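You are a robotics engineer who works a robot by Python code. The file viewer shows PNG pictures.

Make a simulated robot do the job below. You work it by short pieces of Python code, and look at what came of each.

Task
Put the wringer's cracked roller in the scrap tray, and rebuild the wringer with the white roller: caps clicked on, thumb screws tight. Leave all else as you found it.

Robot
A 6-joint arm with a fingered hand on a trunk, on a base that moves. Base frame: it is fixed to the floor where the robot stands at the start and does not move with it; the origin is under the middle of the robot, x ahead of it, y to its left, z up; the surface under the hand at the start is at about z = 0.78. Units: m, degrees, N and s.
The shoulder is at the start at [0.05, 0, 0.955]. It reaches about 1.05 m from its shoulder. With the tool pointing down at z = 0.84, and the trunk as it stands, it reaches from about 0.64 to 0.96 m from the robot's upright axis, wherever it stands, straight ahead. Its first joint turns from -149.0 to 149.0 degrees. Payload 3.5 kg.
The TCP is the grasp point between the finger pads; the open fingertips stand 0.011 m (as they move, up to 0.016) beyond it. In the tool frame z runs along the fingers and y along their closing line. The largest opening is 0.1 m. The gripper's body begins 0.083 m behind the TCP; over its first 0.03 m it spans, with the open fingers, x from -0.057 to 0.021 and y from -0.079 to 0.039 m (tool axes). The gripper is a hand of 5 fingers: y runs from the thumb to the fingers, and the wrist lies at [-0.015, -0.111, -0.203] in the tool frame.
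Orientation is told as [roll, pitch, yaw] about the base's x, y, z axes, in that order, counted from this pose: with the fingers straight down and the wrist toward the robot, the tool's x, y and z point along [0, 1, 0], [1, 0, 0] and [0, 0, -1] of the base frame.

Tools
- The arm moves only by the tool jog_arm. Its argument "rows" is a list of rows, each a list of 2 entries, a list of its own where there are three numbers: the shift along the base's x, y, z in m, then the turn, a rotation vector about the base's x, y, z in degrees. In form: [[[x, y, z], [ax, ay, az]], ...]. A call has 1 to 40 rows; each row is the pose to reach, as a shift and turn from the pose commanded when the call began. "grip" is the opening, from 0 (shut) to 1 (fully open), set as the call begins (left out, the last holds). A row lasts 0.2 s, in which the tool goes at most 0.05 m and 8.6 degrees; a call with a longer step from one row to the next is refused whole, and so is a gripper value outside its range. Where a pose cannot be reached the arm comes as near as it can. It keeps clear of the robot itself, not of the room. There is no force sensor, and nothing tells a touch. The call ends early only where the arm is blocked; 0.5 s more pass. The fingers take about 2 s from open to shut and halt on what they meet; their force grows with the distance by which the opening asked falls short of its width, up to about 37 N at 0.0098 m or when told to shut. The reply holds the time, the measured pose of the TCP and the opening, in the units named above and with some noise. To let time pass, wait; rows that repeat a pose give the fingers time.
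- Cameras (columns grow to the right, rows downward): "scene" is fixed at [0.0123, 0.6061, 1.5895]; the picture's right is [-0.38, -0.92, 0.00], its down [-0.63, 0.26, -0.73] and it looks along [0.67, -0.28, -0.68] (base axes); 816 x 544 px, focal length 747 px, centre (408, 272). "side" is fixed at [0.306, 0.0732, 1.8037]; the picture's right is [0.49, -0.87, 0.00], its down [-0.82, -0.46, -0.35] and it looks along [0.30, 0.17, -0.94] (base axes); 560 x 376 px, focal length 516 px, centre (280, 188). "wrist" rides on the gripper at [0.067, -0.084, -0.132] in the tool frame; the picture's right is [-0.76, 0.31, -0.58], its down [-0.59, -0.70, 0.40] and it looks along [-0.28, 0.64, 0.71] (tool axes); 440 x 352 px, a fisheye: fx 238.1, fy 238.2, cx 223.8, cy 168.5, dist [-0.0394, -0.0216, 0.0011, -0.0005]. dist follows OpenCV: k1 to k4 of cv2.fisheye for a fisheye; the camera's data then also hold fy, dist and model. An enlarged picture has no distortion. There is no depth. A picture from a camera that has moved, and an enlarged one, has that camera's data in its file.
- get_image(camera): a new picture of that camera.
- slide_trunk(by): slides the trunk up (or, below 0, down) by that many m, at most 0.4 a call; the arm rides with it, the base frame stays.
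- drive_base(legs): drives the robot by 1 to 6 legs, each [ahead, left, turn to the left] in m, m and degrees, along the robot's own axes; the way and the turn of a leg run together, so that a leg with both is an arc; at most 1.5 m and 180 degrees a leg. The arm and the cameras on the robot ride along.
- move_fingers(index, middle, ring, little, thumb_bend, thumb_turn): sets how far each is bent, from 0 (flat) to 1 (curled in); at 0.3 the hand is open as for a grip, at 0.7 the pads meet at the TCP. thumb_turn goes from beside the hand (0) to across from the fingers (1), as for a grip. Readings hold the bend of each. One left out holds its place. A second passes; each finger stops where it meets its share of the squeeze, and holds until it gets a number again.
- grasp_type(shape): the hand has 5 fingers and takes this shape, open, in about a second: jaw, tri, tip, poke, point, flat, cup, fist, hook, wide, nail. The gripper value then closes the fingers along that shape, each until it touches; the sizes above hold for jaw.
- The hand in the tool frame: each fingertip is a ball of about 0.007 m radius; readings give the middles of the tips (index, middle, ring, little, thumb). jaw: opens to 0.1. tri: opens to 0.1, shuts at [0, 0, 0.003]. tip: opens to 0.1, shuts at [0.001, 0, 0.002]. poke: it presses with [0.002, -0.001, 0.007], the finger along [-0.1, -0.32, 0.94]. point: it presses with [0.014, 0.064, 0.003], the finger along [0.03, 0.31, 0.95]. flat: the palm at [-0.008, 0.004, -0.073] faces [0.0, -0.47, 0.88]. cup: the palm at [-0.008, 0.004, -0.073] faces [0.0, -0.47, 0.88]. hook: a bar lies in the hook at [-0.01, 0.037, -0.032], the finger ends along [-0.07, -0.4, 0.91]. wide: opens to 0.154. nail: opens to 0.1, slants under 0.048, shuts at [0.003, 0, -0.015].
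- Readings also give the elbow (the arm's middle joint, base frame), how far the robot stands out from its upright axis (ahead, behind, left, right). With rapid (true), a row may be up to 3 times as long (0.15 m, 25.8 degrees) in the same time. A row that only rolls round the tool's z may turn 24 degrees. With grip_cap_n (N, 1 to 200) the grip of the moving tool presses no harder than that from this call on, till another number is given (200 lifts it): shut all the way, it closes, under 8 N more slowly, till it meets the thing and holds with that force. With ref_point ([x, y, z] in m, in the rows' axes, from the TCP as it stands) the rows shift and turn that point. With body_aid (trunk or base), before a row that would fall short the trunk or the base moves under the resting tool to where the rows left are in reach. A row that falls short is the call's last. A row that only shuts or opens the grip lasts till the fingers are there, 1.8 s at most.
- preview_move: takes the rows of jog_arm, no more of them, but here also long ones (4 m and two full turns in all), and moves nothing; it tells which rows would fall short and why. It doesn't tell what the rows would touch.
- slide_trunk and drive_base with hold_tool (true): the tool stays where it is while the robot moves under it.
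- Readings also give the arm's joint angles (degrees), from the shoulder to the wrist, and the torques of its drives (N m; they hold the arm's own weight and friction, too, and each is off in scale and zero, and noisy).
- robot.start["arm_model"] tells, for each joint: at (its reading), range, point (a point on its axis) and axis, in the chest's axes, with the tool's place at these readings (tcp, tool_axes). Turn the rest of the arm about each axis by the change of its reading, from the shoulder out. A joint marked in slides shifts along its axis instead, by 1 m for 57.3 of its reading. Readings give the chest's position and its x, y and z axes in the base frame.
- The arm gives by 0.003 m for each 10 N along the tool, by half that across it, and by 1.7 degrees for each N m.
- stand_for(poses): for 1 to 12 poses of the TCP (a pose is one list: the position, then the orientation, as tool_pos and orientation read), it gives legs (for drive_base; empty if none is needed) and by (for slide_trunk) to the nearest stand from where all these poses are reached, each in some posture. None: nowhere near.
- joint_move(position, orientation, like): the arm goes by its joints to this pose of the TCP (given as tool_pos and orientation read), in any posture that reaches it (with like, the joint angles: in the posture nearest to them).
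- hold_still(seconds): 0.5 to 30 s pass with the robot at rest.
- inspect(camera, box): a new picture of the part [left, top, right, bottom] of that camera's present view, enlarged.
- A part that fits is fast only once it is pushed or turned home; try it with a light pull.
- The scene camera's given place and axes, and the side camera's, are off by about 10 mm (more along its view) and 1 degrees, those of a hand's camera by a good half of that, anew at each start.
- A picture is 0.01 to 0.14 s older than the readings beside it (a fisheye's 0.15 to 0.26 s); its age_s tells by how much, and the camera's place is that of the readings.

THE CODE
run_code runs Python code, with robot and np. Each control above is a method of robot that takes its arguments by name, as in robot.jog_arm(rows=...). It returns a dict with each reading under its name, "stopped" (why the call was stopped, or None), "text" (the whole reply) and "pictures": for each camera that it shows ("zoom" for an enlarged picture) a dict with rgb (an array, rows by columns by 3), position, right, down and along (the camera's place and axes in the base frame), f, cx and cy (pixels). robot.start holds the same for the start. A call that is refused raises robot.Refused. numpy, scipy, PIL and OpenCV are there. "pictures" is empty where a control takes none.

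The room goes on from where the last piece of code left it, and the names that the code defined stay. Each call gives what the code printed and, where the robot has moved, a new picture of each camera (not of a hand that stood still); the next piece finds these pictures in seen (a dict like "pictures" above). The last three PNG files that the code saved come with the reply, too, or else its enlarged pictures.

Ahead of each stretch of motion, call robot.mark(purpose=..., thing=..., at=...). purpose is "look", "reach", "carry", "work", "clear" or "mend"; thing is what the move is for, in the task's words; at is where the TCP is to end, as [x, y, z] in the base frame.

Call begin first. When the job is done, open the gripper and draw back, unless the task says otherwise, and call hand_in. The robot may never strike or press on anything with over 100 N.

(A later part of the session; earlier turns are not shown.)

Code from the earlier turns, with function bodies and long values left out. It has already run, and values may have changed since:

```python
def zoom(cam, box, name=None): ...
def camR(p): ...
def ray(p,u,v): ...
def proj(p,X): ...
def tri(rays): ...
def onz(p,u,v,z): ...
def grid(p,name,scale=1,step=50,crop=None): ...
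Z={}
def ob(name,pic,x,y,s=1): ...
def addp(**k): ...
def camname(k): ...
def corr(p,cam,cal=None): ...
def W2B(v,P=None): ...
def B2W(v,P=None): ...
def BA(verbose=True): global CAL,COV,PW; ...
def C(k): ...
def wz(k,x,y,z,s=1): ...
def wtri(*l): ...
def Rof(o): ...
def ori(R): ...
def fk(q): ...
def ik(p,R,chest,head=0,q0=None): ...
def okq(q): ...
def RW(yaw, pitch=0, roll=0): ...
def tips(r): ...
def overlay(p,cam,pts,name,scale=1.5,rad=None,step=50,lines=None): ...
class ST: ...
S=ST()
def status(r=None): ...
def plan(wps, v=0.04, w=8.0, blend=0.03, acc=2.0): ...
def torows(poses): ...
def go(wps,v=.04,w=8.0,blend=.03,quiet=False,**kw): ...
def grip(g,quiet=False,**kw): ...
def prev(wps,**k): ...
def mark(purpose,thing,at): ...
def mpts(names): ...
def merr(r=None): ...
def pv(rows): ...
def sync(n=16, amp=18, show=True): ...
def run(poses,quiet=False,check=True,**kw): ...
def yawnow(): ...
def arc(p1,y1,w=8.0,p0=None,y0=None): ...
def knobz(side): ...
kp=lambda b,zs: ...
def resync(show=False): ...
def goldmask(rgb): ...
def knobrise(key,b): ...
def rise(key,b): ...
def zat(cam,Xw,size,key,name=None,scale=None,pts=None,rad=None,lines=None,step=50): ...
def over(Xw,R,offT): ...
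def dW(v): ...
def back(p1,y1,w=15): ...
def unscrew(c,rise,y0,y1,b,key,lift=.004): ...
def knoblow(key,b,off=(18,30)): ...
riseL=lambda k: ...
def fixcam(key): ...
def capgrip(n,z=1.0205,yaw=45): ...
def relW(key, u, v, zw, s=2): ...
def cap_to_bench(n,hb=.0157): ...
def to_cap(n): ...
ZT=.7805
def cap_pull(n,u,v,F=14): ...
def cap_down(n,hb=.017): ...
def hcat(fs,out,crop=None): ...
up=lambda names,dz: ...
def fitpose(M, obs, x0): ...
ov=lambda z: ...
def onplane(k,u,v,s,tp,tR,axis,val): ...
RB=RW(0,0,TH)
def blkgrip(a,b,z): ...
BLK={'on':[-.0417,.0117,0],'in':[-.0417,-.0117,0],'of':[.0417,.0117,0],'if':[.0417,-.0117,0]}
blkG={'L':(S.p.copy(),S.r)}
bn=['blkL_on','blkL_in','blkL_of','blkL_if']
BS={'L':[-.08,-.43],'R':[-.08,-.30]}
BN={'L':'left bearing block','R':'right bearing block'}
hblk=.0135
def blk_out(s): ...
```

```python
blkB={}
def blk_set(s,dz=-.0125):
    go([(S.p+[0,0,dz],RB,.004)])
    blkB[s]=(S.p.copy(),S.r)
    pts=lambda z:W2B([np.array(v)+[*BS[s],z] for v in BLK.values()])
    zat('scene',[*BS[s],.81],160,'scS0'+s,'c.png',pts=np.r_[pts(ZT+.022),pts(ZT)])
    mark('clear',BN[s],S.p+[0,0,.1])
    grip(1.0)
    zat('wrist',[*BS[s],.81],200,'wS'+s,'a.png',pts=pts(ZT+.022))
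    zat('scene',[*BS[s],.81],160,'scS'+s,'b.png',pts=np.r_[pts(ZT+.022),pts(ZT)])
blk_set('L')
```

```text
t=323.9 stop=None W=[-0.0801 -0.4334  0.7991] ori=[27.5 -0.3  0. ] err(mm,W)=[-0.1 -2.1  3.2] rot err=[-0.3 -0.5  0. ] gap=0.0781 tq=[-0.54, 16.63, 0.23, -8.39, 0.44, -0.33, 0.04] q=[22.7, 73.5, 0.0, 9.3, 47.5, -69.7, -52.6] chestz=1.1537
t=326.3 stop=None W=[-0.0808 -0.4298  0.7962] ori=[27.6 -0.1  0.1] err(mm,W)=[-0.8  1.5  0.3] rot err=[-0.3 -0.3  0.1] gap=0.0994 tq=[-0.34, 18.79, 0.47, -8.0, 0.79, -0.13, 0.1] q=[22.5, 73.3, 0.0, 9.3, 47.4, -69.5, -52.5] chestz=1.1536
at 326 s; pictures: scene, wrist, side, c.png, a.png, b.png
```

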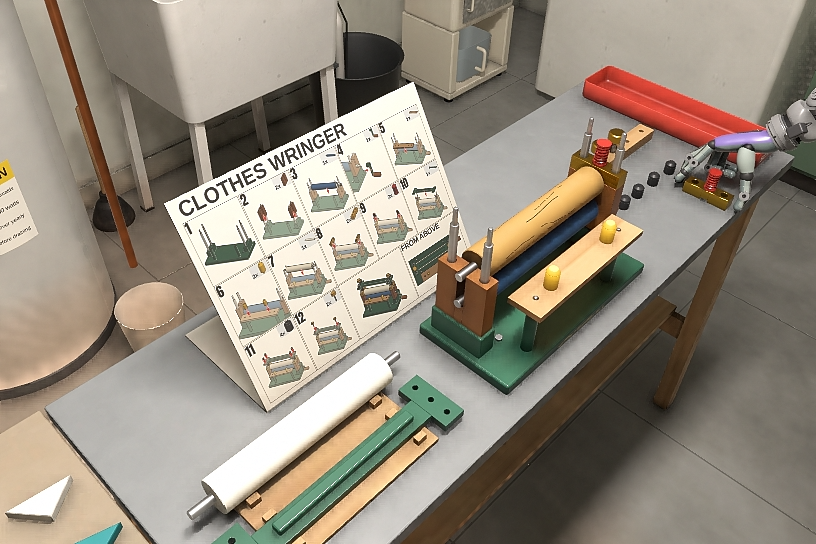

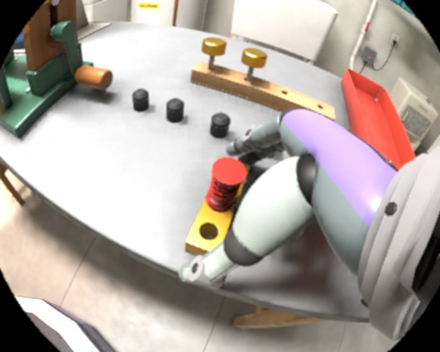

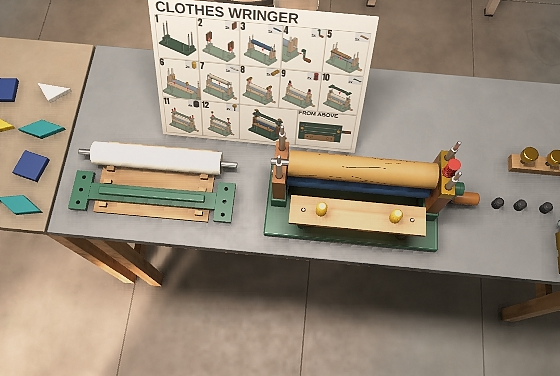

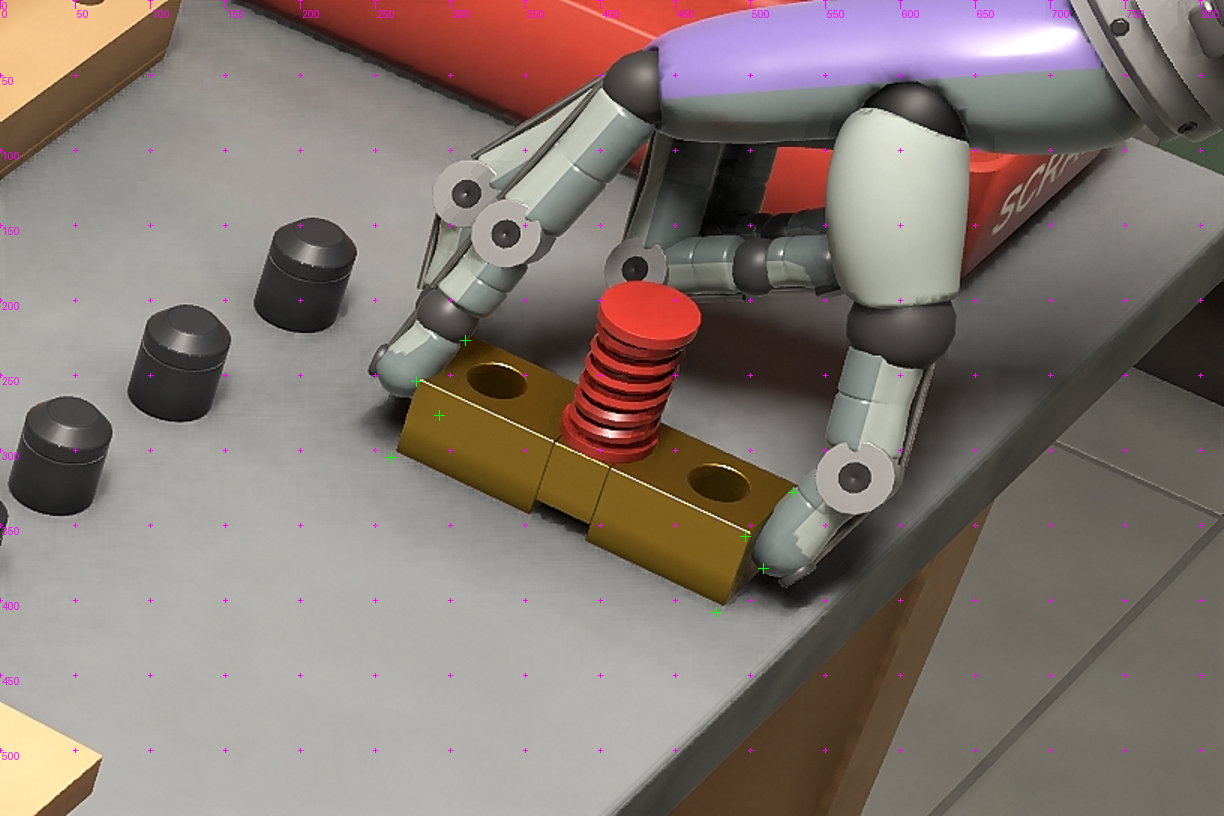

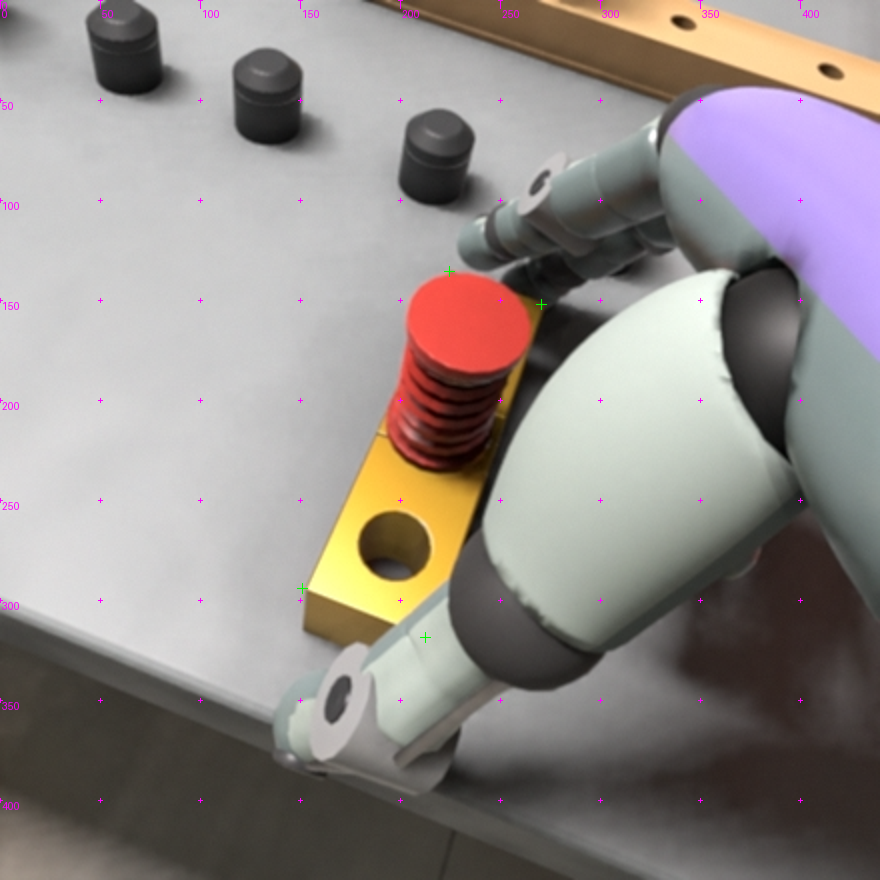

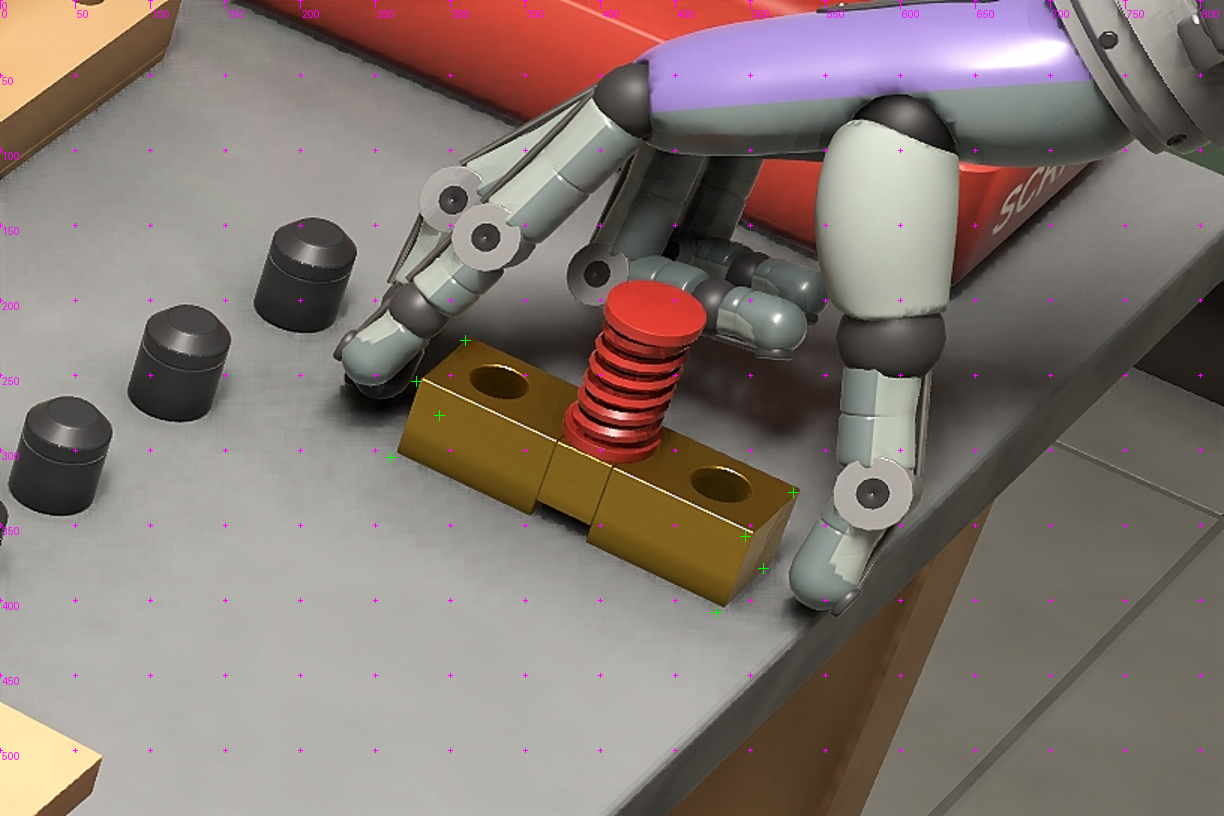

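```python
mark('reach',BN['R'],blkgrip(0,-.1502,.945))
go([(S.p+[0,0,.11],RB,.03),(blkgrip(-.03,-.27,1.06),RB),(blkgrip(0,-.1502,1.06),RB),(blkgrip(0,-.1502,.985),RB,.02),(blkgrip(0,-.1502,.96),RB,.012),(blkgrip(0,-.1502,.945),RB,.005)],v=.045,blend=.035)
resync(True)
bn=['blkR_on','blkR_in','blkR_of','blkR_if']
zat('wrist',[0,-.15,.96],200,'w40','a.png',pts=np.r_[mpts(bn+['pRF','pRN']),tips(S.r)])
zat('scene',[0,-.15,.97],160,'sc40','b.png',pts=tips(S.r),rad=.007)
zat('side',[0,-.15,.97],120,'si40','c.png',pts=tips(S.r),rad=.007)
print(B2W(tips(S.r)))
```

```text
t=331.2 stop=None W=[ 0.0006 -0.1513  0.9469] ori=[27.6 -0.1  0.1] err(mm,W)=[ 0.6  0.3 -0.7] rot err=[-0.3 -0.3  0.1] gap=0.0994 tq=[-0.03, 16.19, -0.27, -1.83, 0.63, 0.54, 0.14] q=[-5.6, 86.5, 0.0, 3.2, 38.4, -59.9, -20.3] chestz=1.1528
resync [ 0.   0.  -0.2] [-0.3 -0.3  0.1]
[[ 0.0559 -0.1435  0.9515]
 [ 0.0575 -0.1571  0.9392]
 [-0.0148 -0.192   0.9721]
 [-0.0156 -0.2028  0.9745]
 [-0.0574 -0.15    0.9445]]
at 331 s; pictures: scene, wrist, side, a.png, b.png, c.png
```

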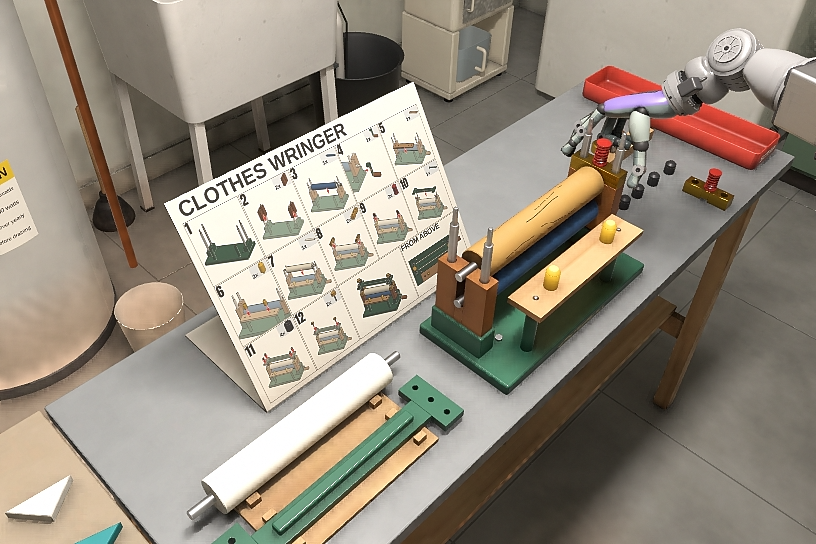

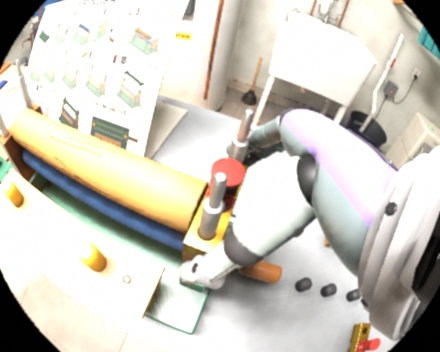

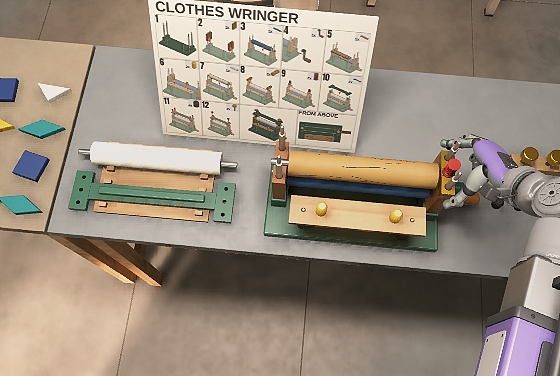

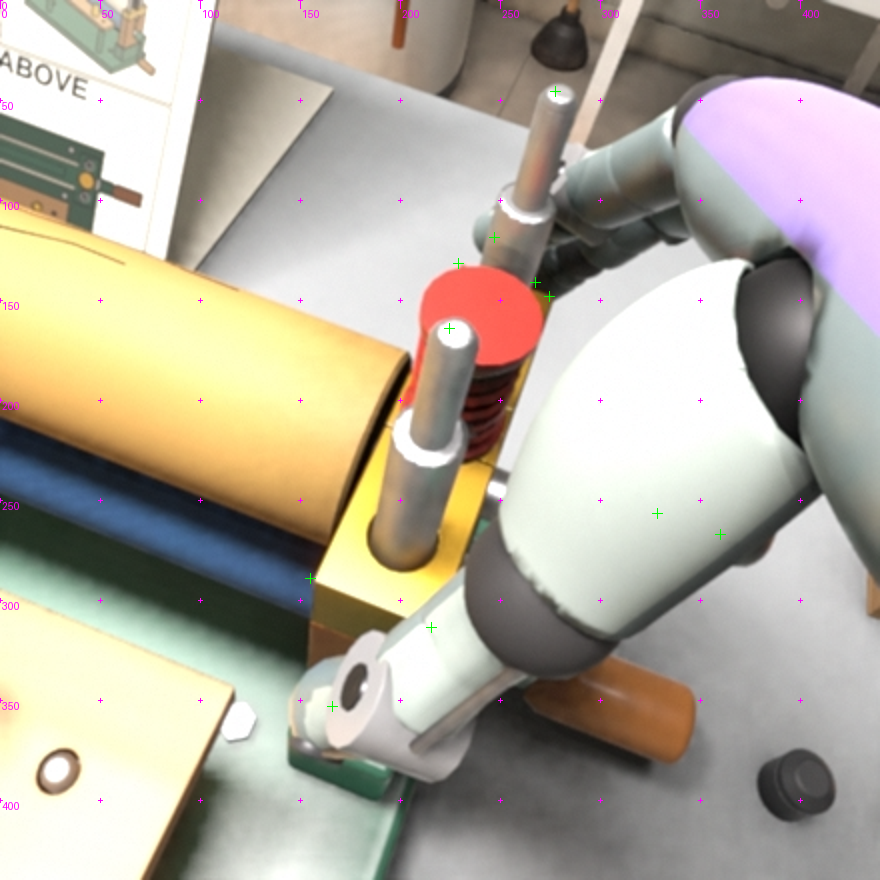

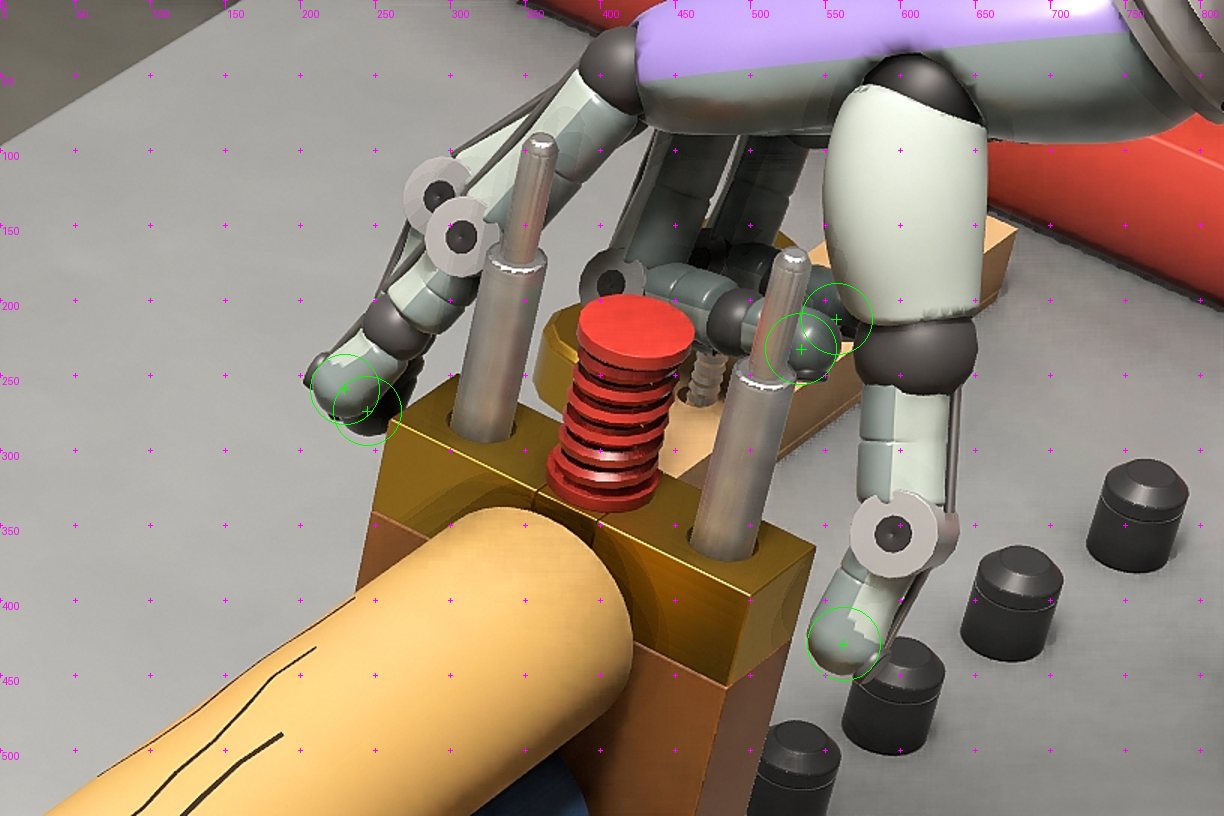

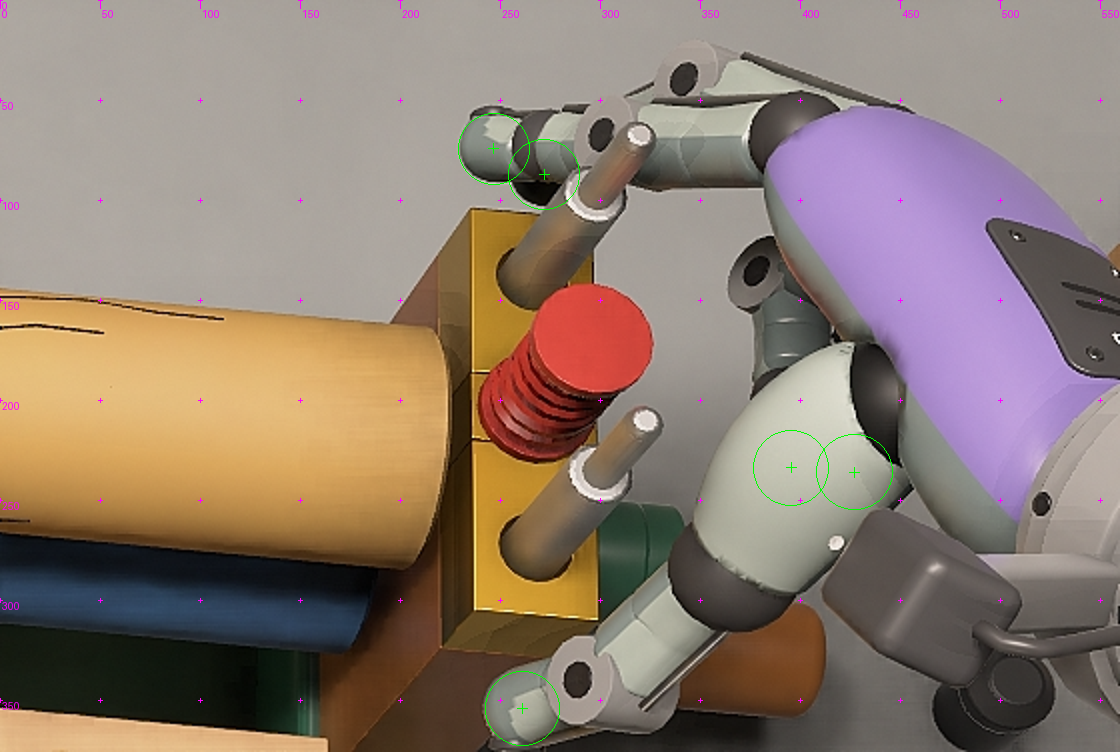

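```python
mark('work',BN['R'],blkgrip(0,-.1502,1.04))
run([(S.p,S.R)]*5,grip=.6,grip_cap_n=18); print(B2W(tips(S.r)),S.r['fingertips'])
blkG['R']=(S.p.copy(),S.r)
zat('wrist',[0,-.15,.96],200,'wKR',None); zat('scene',[0,-.15,.97],160,'scKR',None); zat('side',[0,-.15,.97],120,'siKR',None)
assert .076<S.r['finger_gap']<.085
blk_out('R')
```

```text
t=333.1 stop=None W=[ 0.0017 -0.1519  0.9482] ori=[27.6  0.   0. ] err(mm,W)=[ 1.7 -0.4  0.7] rot err=[-0.   0.1 -0.1] gap=0.0758 tq=[-0.08, 15.24, 0.28, -4.05, 0.35, -0.09, -0.11] q=[-5.6, 86.6, 0.0, 3.2, 38.3, -59.9, -20.1] chestz=1.1528
[[ 0.0467 -0.1422  0.9498]
 [ 0.0467 -0.1575  0.9407]
 [-0.0184 -0.1962  0.983 ]
 [-0.0155 -0.2091  0.9873]
 [-0.0461 -0.15    0.946 ]] [[0.0093, 0.045, 0.0031], [-0.0084, 0.045, 0.0041], [-0.0231, -0.0201, -0.0513], [-0.0325, -0.0172, -0.0611], [0.0007, -0.0478, 0.0029]]
Traceback (most recent call last):
  File "code74", line 6, in <module>
    assert .076<S.r['finger_gap']<.085
           ^^^^^^^^^^^^^^^^^^^^^^^^^^^
AssertionError
at 333 s; pictures: scene, wrist, side, 1250_zoom.png, 1252_zoom.png, 1254_zoom.png
```

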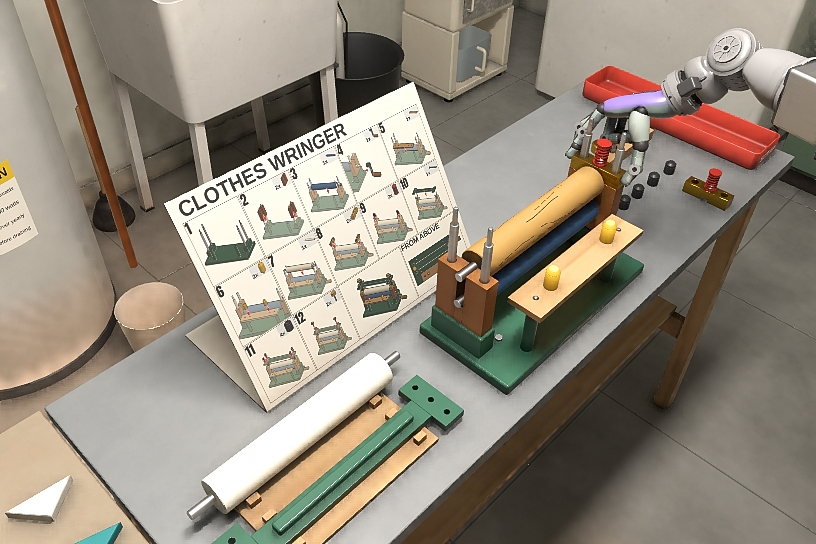

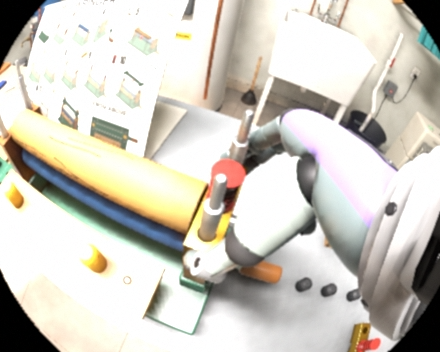

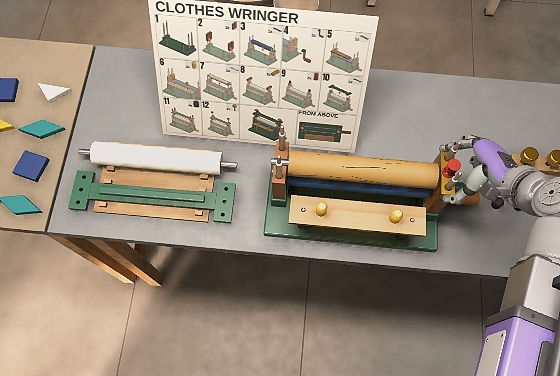

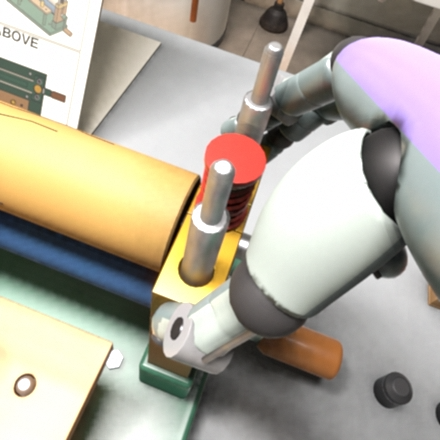

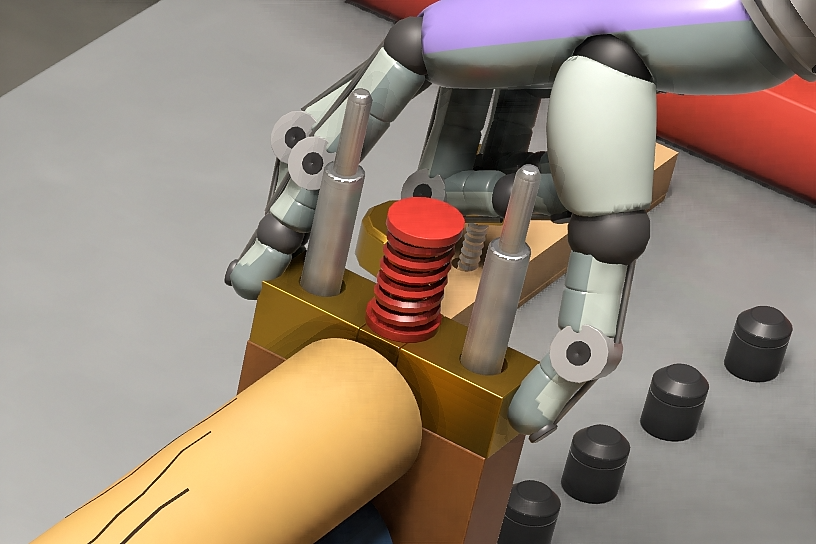

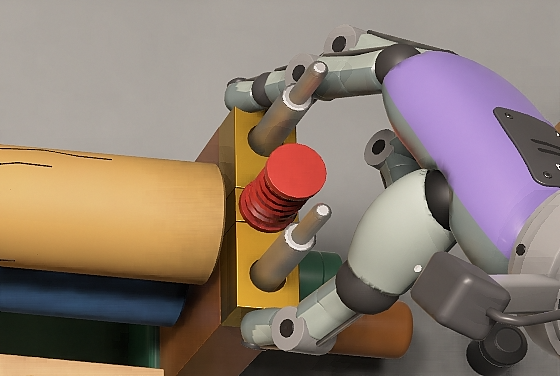

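```python
blk_out('R')
```

```text
t=338.8 stop=None W=[-0.081  -0.3002  0.8073] ori=[28.3  0.  -0.2] err(mm,W)=[-1.   1.2 -1.3] rot err=[ 0.3  0.1 -0.2] gap=0.0744 tq=[-0.54, 18.62, 0.22, -9.47, 1.1, 0.05, 0.22] q=[12.9, 71.9, 0.0, 4.4, 48.4, -62.1, -46.6] chestz=1.1528
resync [0.2 0.1 0.4] [ 0.3  0.1 -0.2]
at 339 s; pictures: scene, wrist, side, a.png, b.png
```

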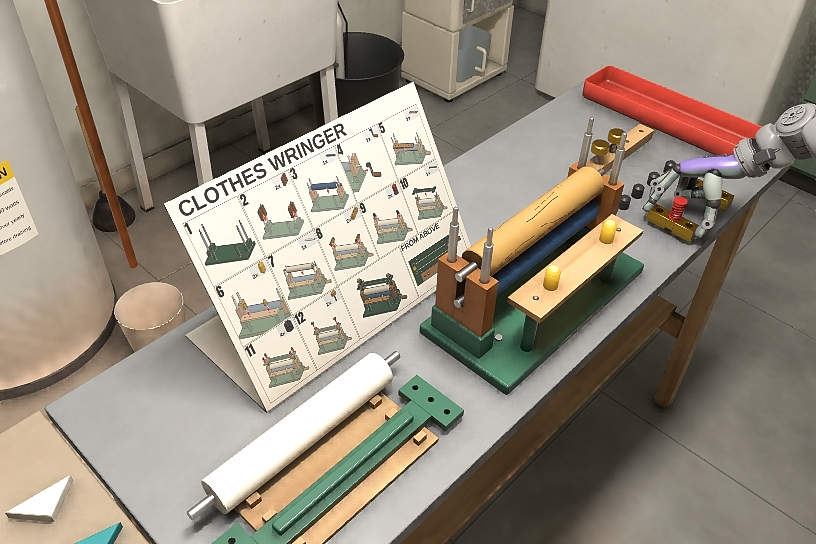

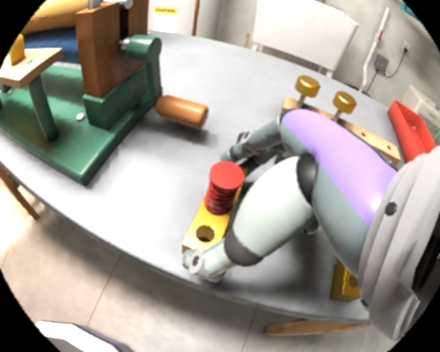

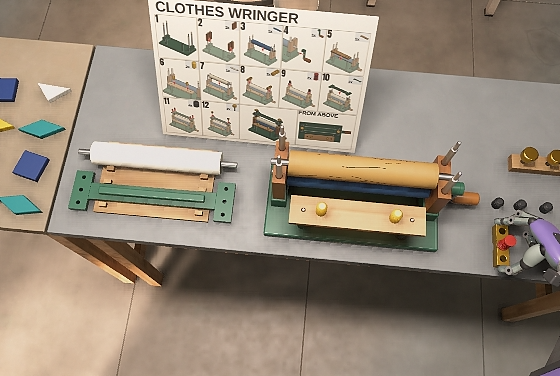

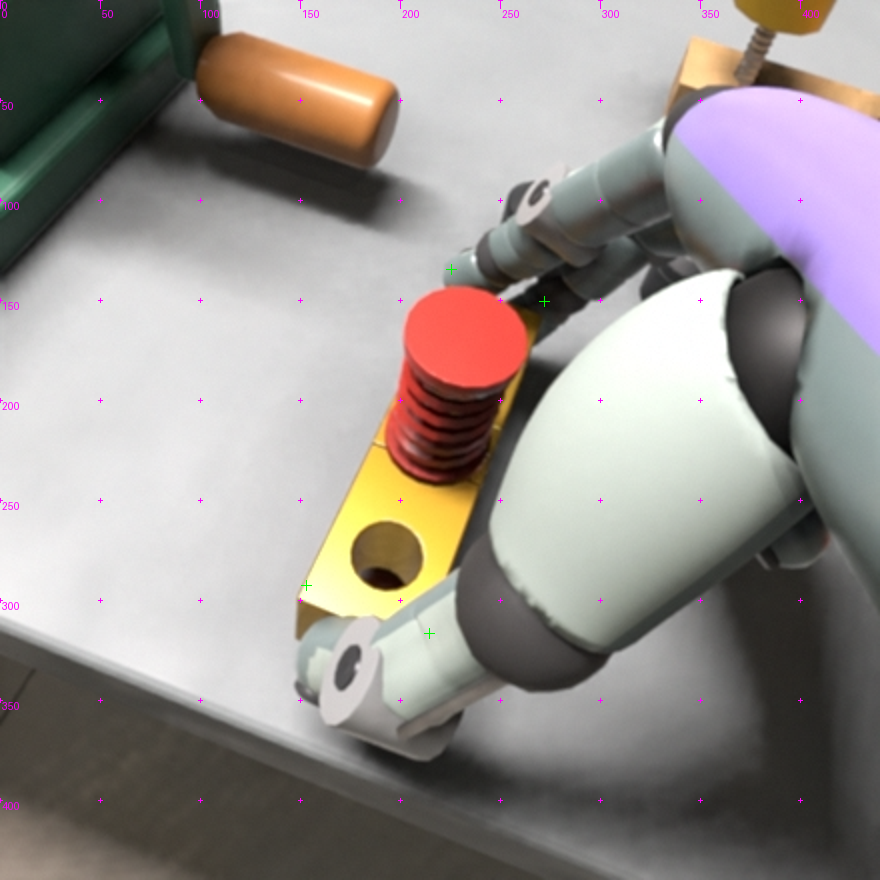

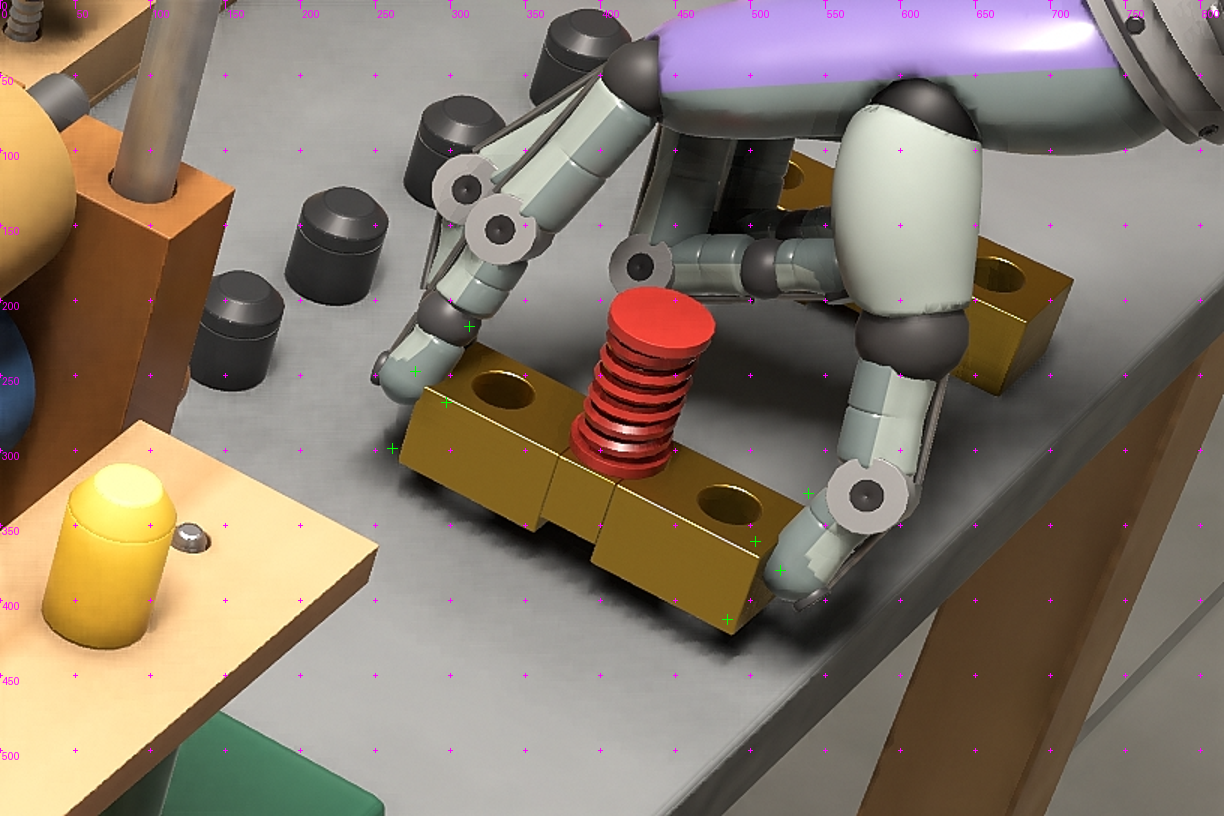

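```python
blk_set('R',-.0105)
zat('scene',[0,.15,.92],136,'scRL','c.png',pts=[W2B([0,b,.9285]) for b in (.132,.138,.162,.168)])
```

```text
t=339.8 stop=None W=[-0.0807 -0.3001  0.7987] ori=[28.3  0.1 -0.2] err(mm,W)=[-1.   1.2  0.2] rot err=[ 0.2  0.2 -0.2] gap=0.0761 tq=[-0.36, 16.79, 0.46, -9.4, 1.06, 0.22, 0.1] q=[12.8, 71.0, 0.0, 4.7, 48.7, -61.5, -47.2] chestz=1.1528
t=341.4 stop=None W=[-0.0793 -0.3021  0.7988] ori=[28.2  0.1 -0.1] err(mm,W)=[ 0.5 -0.8  0.3] rot err=[ 0.1  0.2 -0.1] gap=0.1002 tq=[-0.4, 16.1, 0.29, -9.06, 0.69, 0.2, 0.03] q=[12.9, 71.1, 0.0, 4.7, 48.7, -61.5, -47.3] chestz=1.1528
at 341 s; pictures: scene, wrist, side, a.png, b.png, c.png
```

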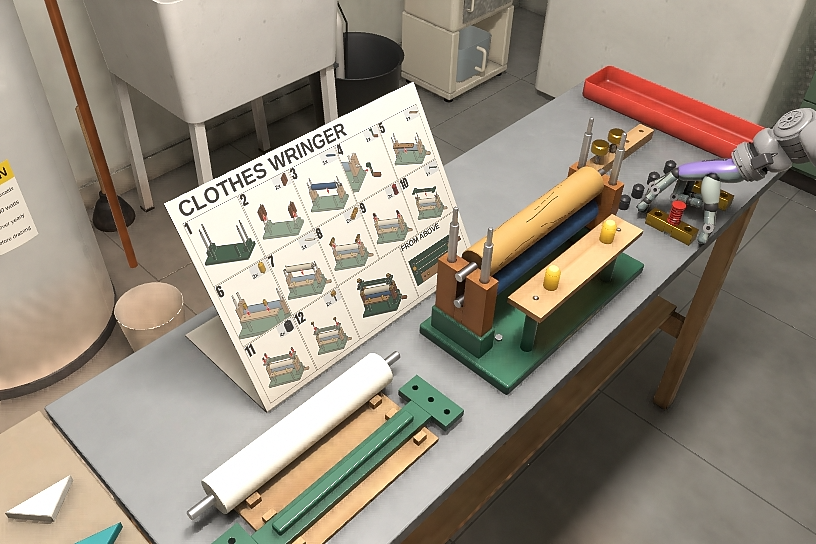

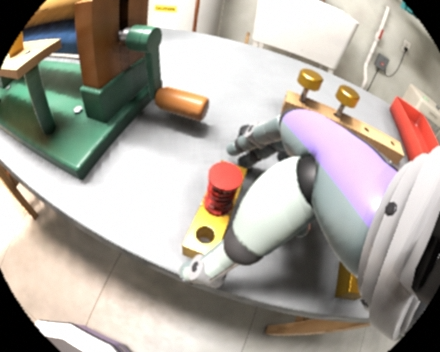

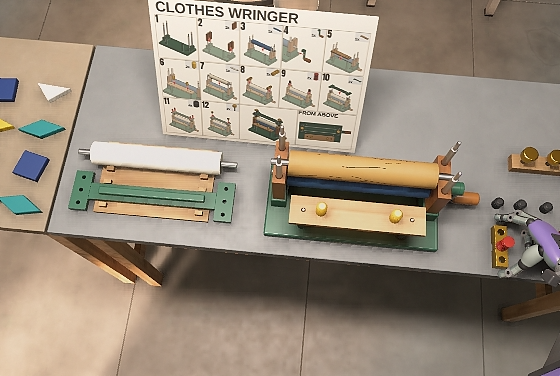

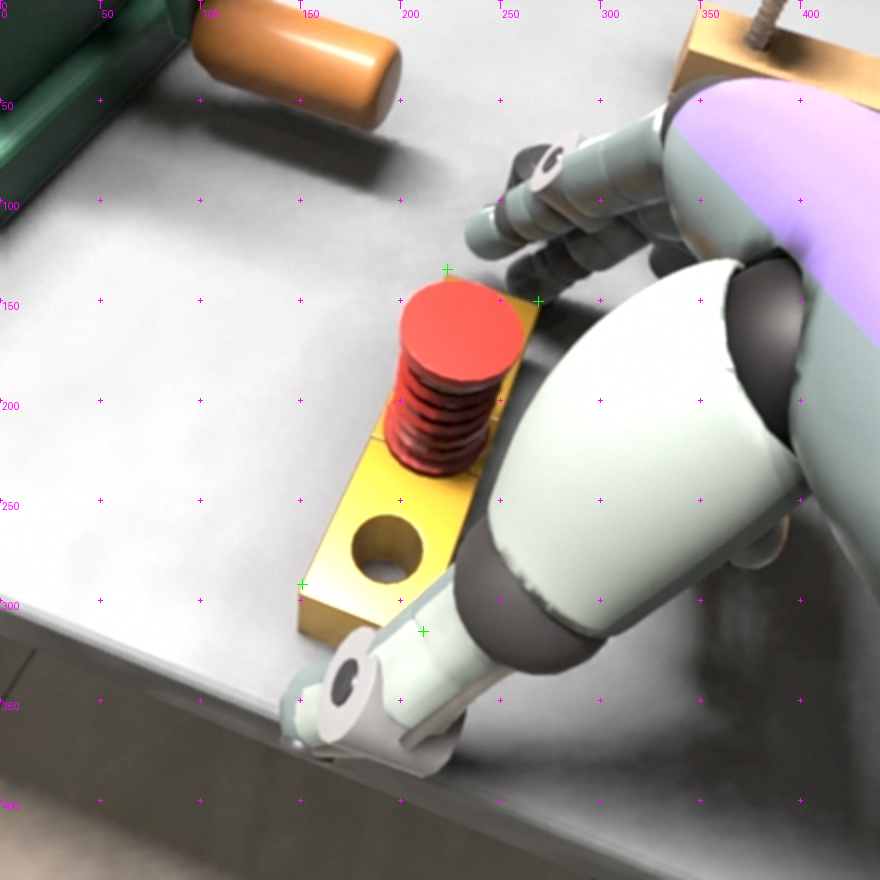

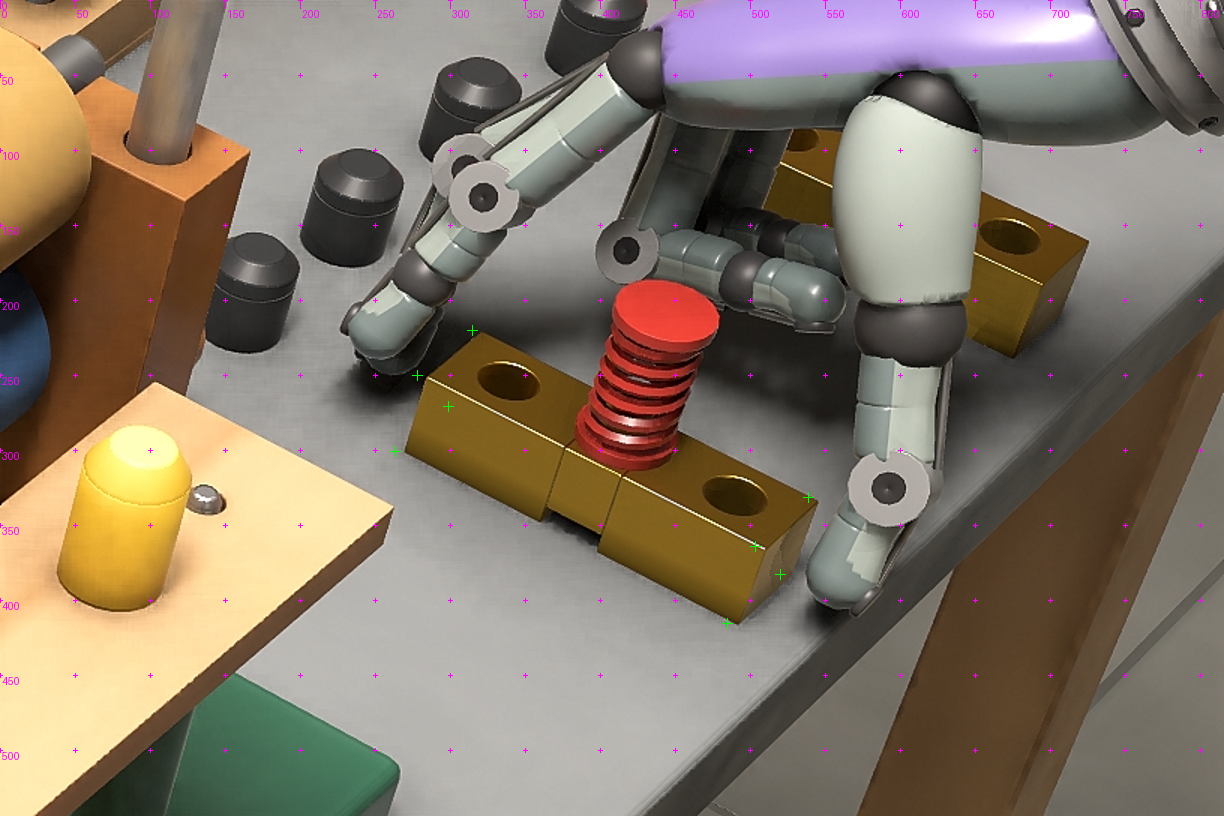

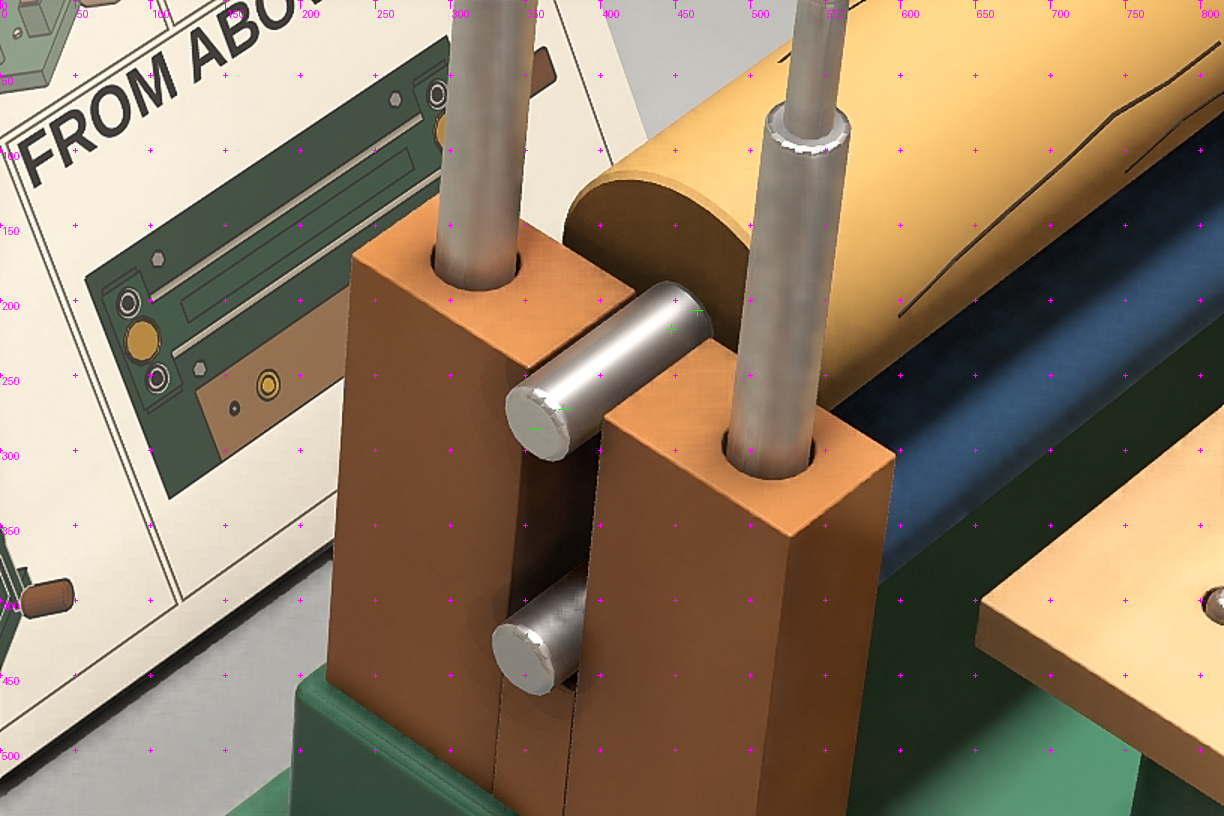

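```python
print('near-left rim',wtri(('w1K',648,716,2),('w0R',655,752,2),('sc0',756,152,1)),wtri(('w1K',648,716,2),('w0R',655,752,2)))
for z in (.815,.82,.825):
    print(z,wz('w1K',648,716,z,2),wz('w1K',789,693,z,2),wz('scF1',318,715,z,1.5),wz('scF1',535,590,z,1.5))
print('foot',wz('w1K',580,697,ZT,2),wz('scF2',292,412,ZT,1.5),wz('sc13',365,237,ZT,1.5),wz('sc13',1224,615,ZT,1.5))
Z['scT']=zoom('scene',[570,55,790,200]); 
tray=lambda z,e=0: W2B([[-.105-e,-.562+e,z],[.277+e,-.562+e,z],[.277+e,-.65-e,z],[-.105-e,-.65-e,z],[-.105-e,-.562+e,z]])
overlay(Z['scT'],'scene',None,'a.png',1.5,lines=[tray(.82),tray(ZT)])
ch=np.array(S.r['chest position'])
for pit in (0,15):
  for z in (.812,.9,1.05):
    q=ik(W2B([.086,-.606,z]),RW(-90,pit),ch,0); print(pit,z,okq(q),np.round(q,1))
```

```text
near-left rim (array([-0.1   , -0.5582,  0.8294]), array([1.8, 1.7, 1. ])) (array([-0.1027, -0.5706,  0.8196]), array([0.4, 0.4]))
0.815 [-0.1041 -0.5755  0.815 ] [-0.1057 -0.6678  0.815 ] [ 0.2888 -0.5814  0.815 ] [ 0.2871 -0.6721  0.815 ]
0.82 [-0.1029 -0.5704  0.82  ] [-0.1044 -0.6617  0.82  ] [ 0.2842 -0.573   0.82  ] [ 0.2825 -0.6631  0.82  ]
0.825 [-0.1017 -0.5652  0.825 ] [-0.1032 -0.6555  0.825 ] [ 0.2796 -0.5646  0.825 ] [ 0.2779 -0.6542  0.825 ]
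foot [-0.1012 -0.5702  0.7805] [ 0.2847 -0.5753  0.7805] [ 0.2833 -0.5738  0.7805] [ 0.0542 -0.5735  0.7805]
0 0.812 True [  6.7  80.1   0.   18.9 -35.4 -64.4  71.2]
0 0.9 True [  6.7  86.4   0.   18.3 -33.9 -69.5  67.4]
0 1.05 True [  6.7  97.1   0.   18.6 -32.2 -78.5  61.3]
15 0.812 True [  3.6  77.3   0.   18.  -53.4 -61.2  83.5]
15 0.9 True [  3.6  83.6   0.   17.2 -50.9 -65.1  78. ]
15 1.05 True [  3.5  94.7   0.   17.  -47.6 -72.3  69. ]
at 341 s; pictures: a.png
```

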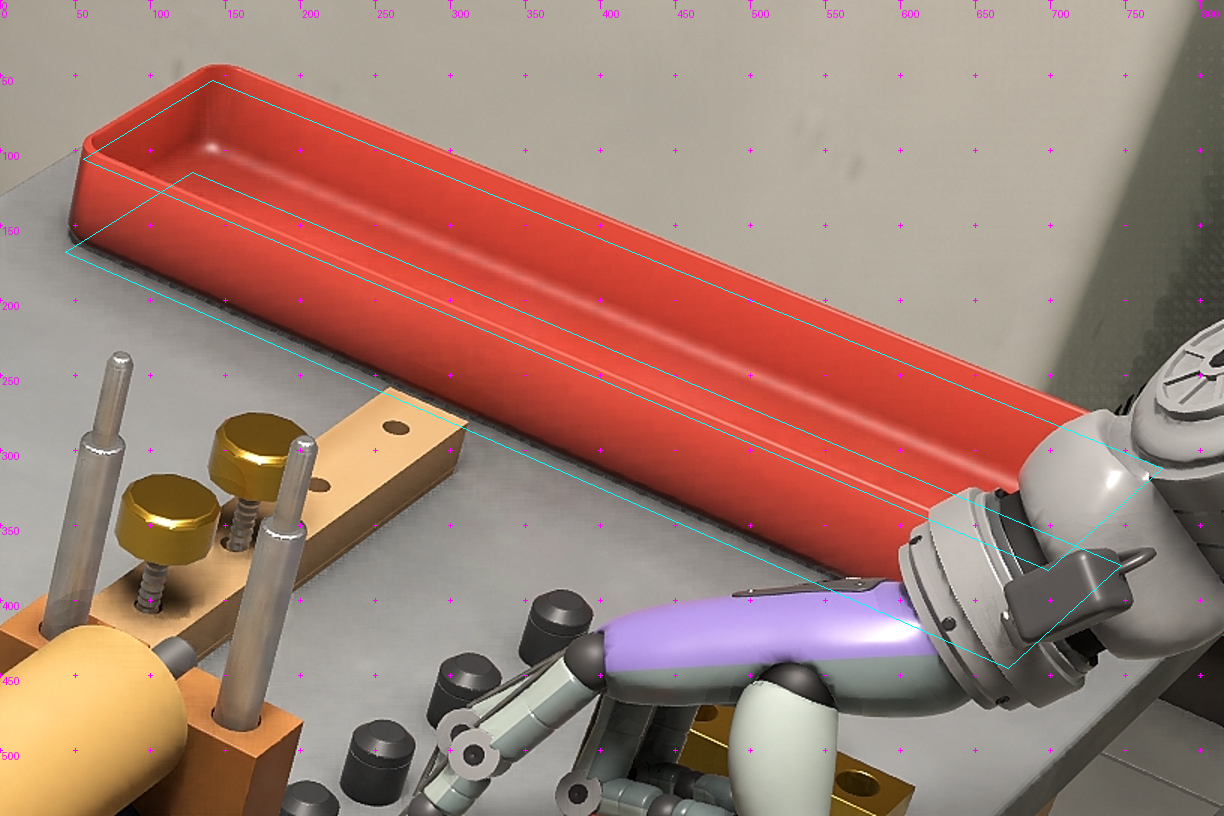

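```python
rp=W2B([.0005,.0005,.9308])
go([(S.p+[0,0,.085],RB,.03)],quiet=True)
mark('reach','cracked roller',rp)
go([(W2B([-.04,-.27,1.06]),RW(0,0,15)),(W2B([0,-.03,1.065]),RW(0)),(W2B([.0005,.0005,.97]),RW(0),.03),(rp,RW(0),.01)],v=.045,blend=.04,grip=.68)
resync(True)
zat('scene',[0,0,.94],160,'sc41','b.png',pts=tips(S.r),rad=.007)
zat('wrist',[0,0,.93],160,'w41','a.png',pts=tips(S.r))
print(B2W(tips(S.r)))
```

```text
t=346.9 stop=None W=[0.0005 0.003  0.9311] ori=[-0.1  0.1  0.3] err(mm,W)=[0.  2.5 0.3] rot err=[-0.1  0.1  0.3] gap=0.0684 tq=[-0.84, 16.35, -0.04, -1.17, -0.17, 0.96, 0.05] q=[-32.5, 87.9, 0.0, 2.1, -6.8, -51.4, 11.3] chestz=1.1544
resync [-0.3 -0.2 -0.4] [-0.1  0.1  0.3]
[[ 0.0413  0.0123  0.9275]
 [ 0.0416 -0.0065  0.9267]
 [-0.0164 -0.0212  0.9726]
 [-0.0151 -0.0294  0.9801]
 [-0.0409  0.0031  0.9283]]
at 347 s; pictures: scene, wrist, side, b.png, a.png
```

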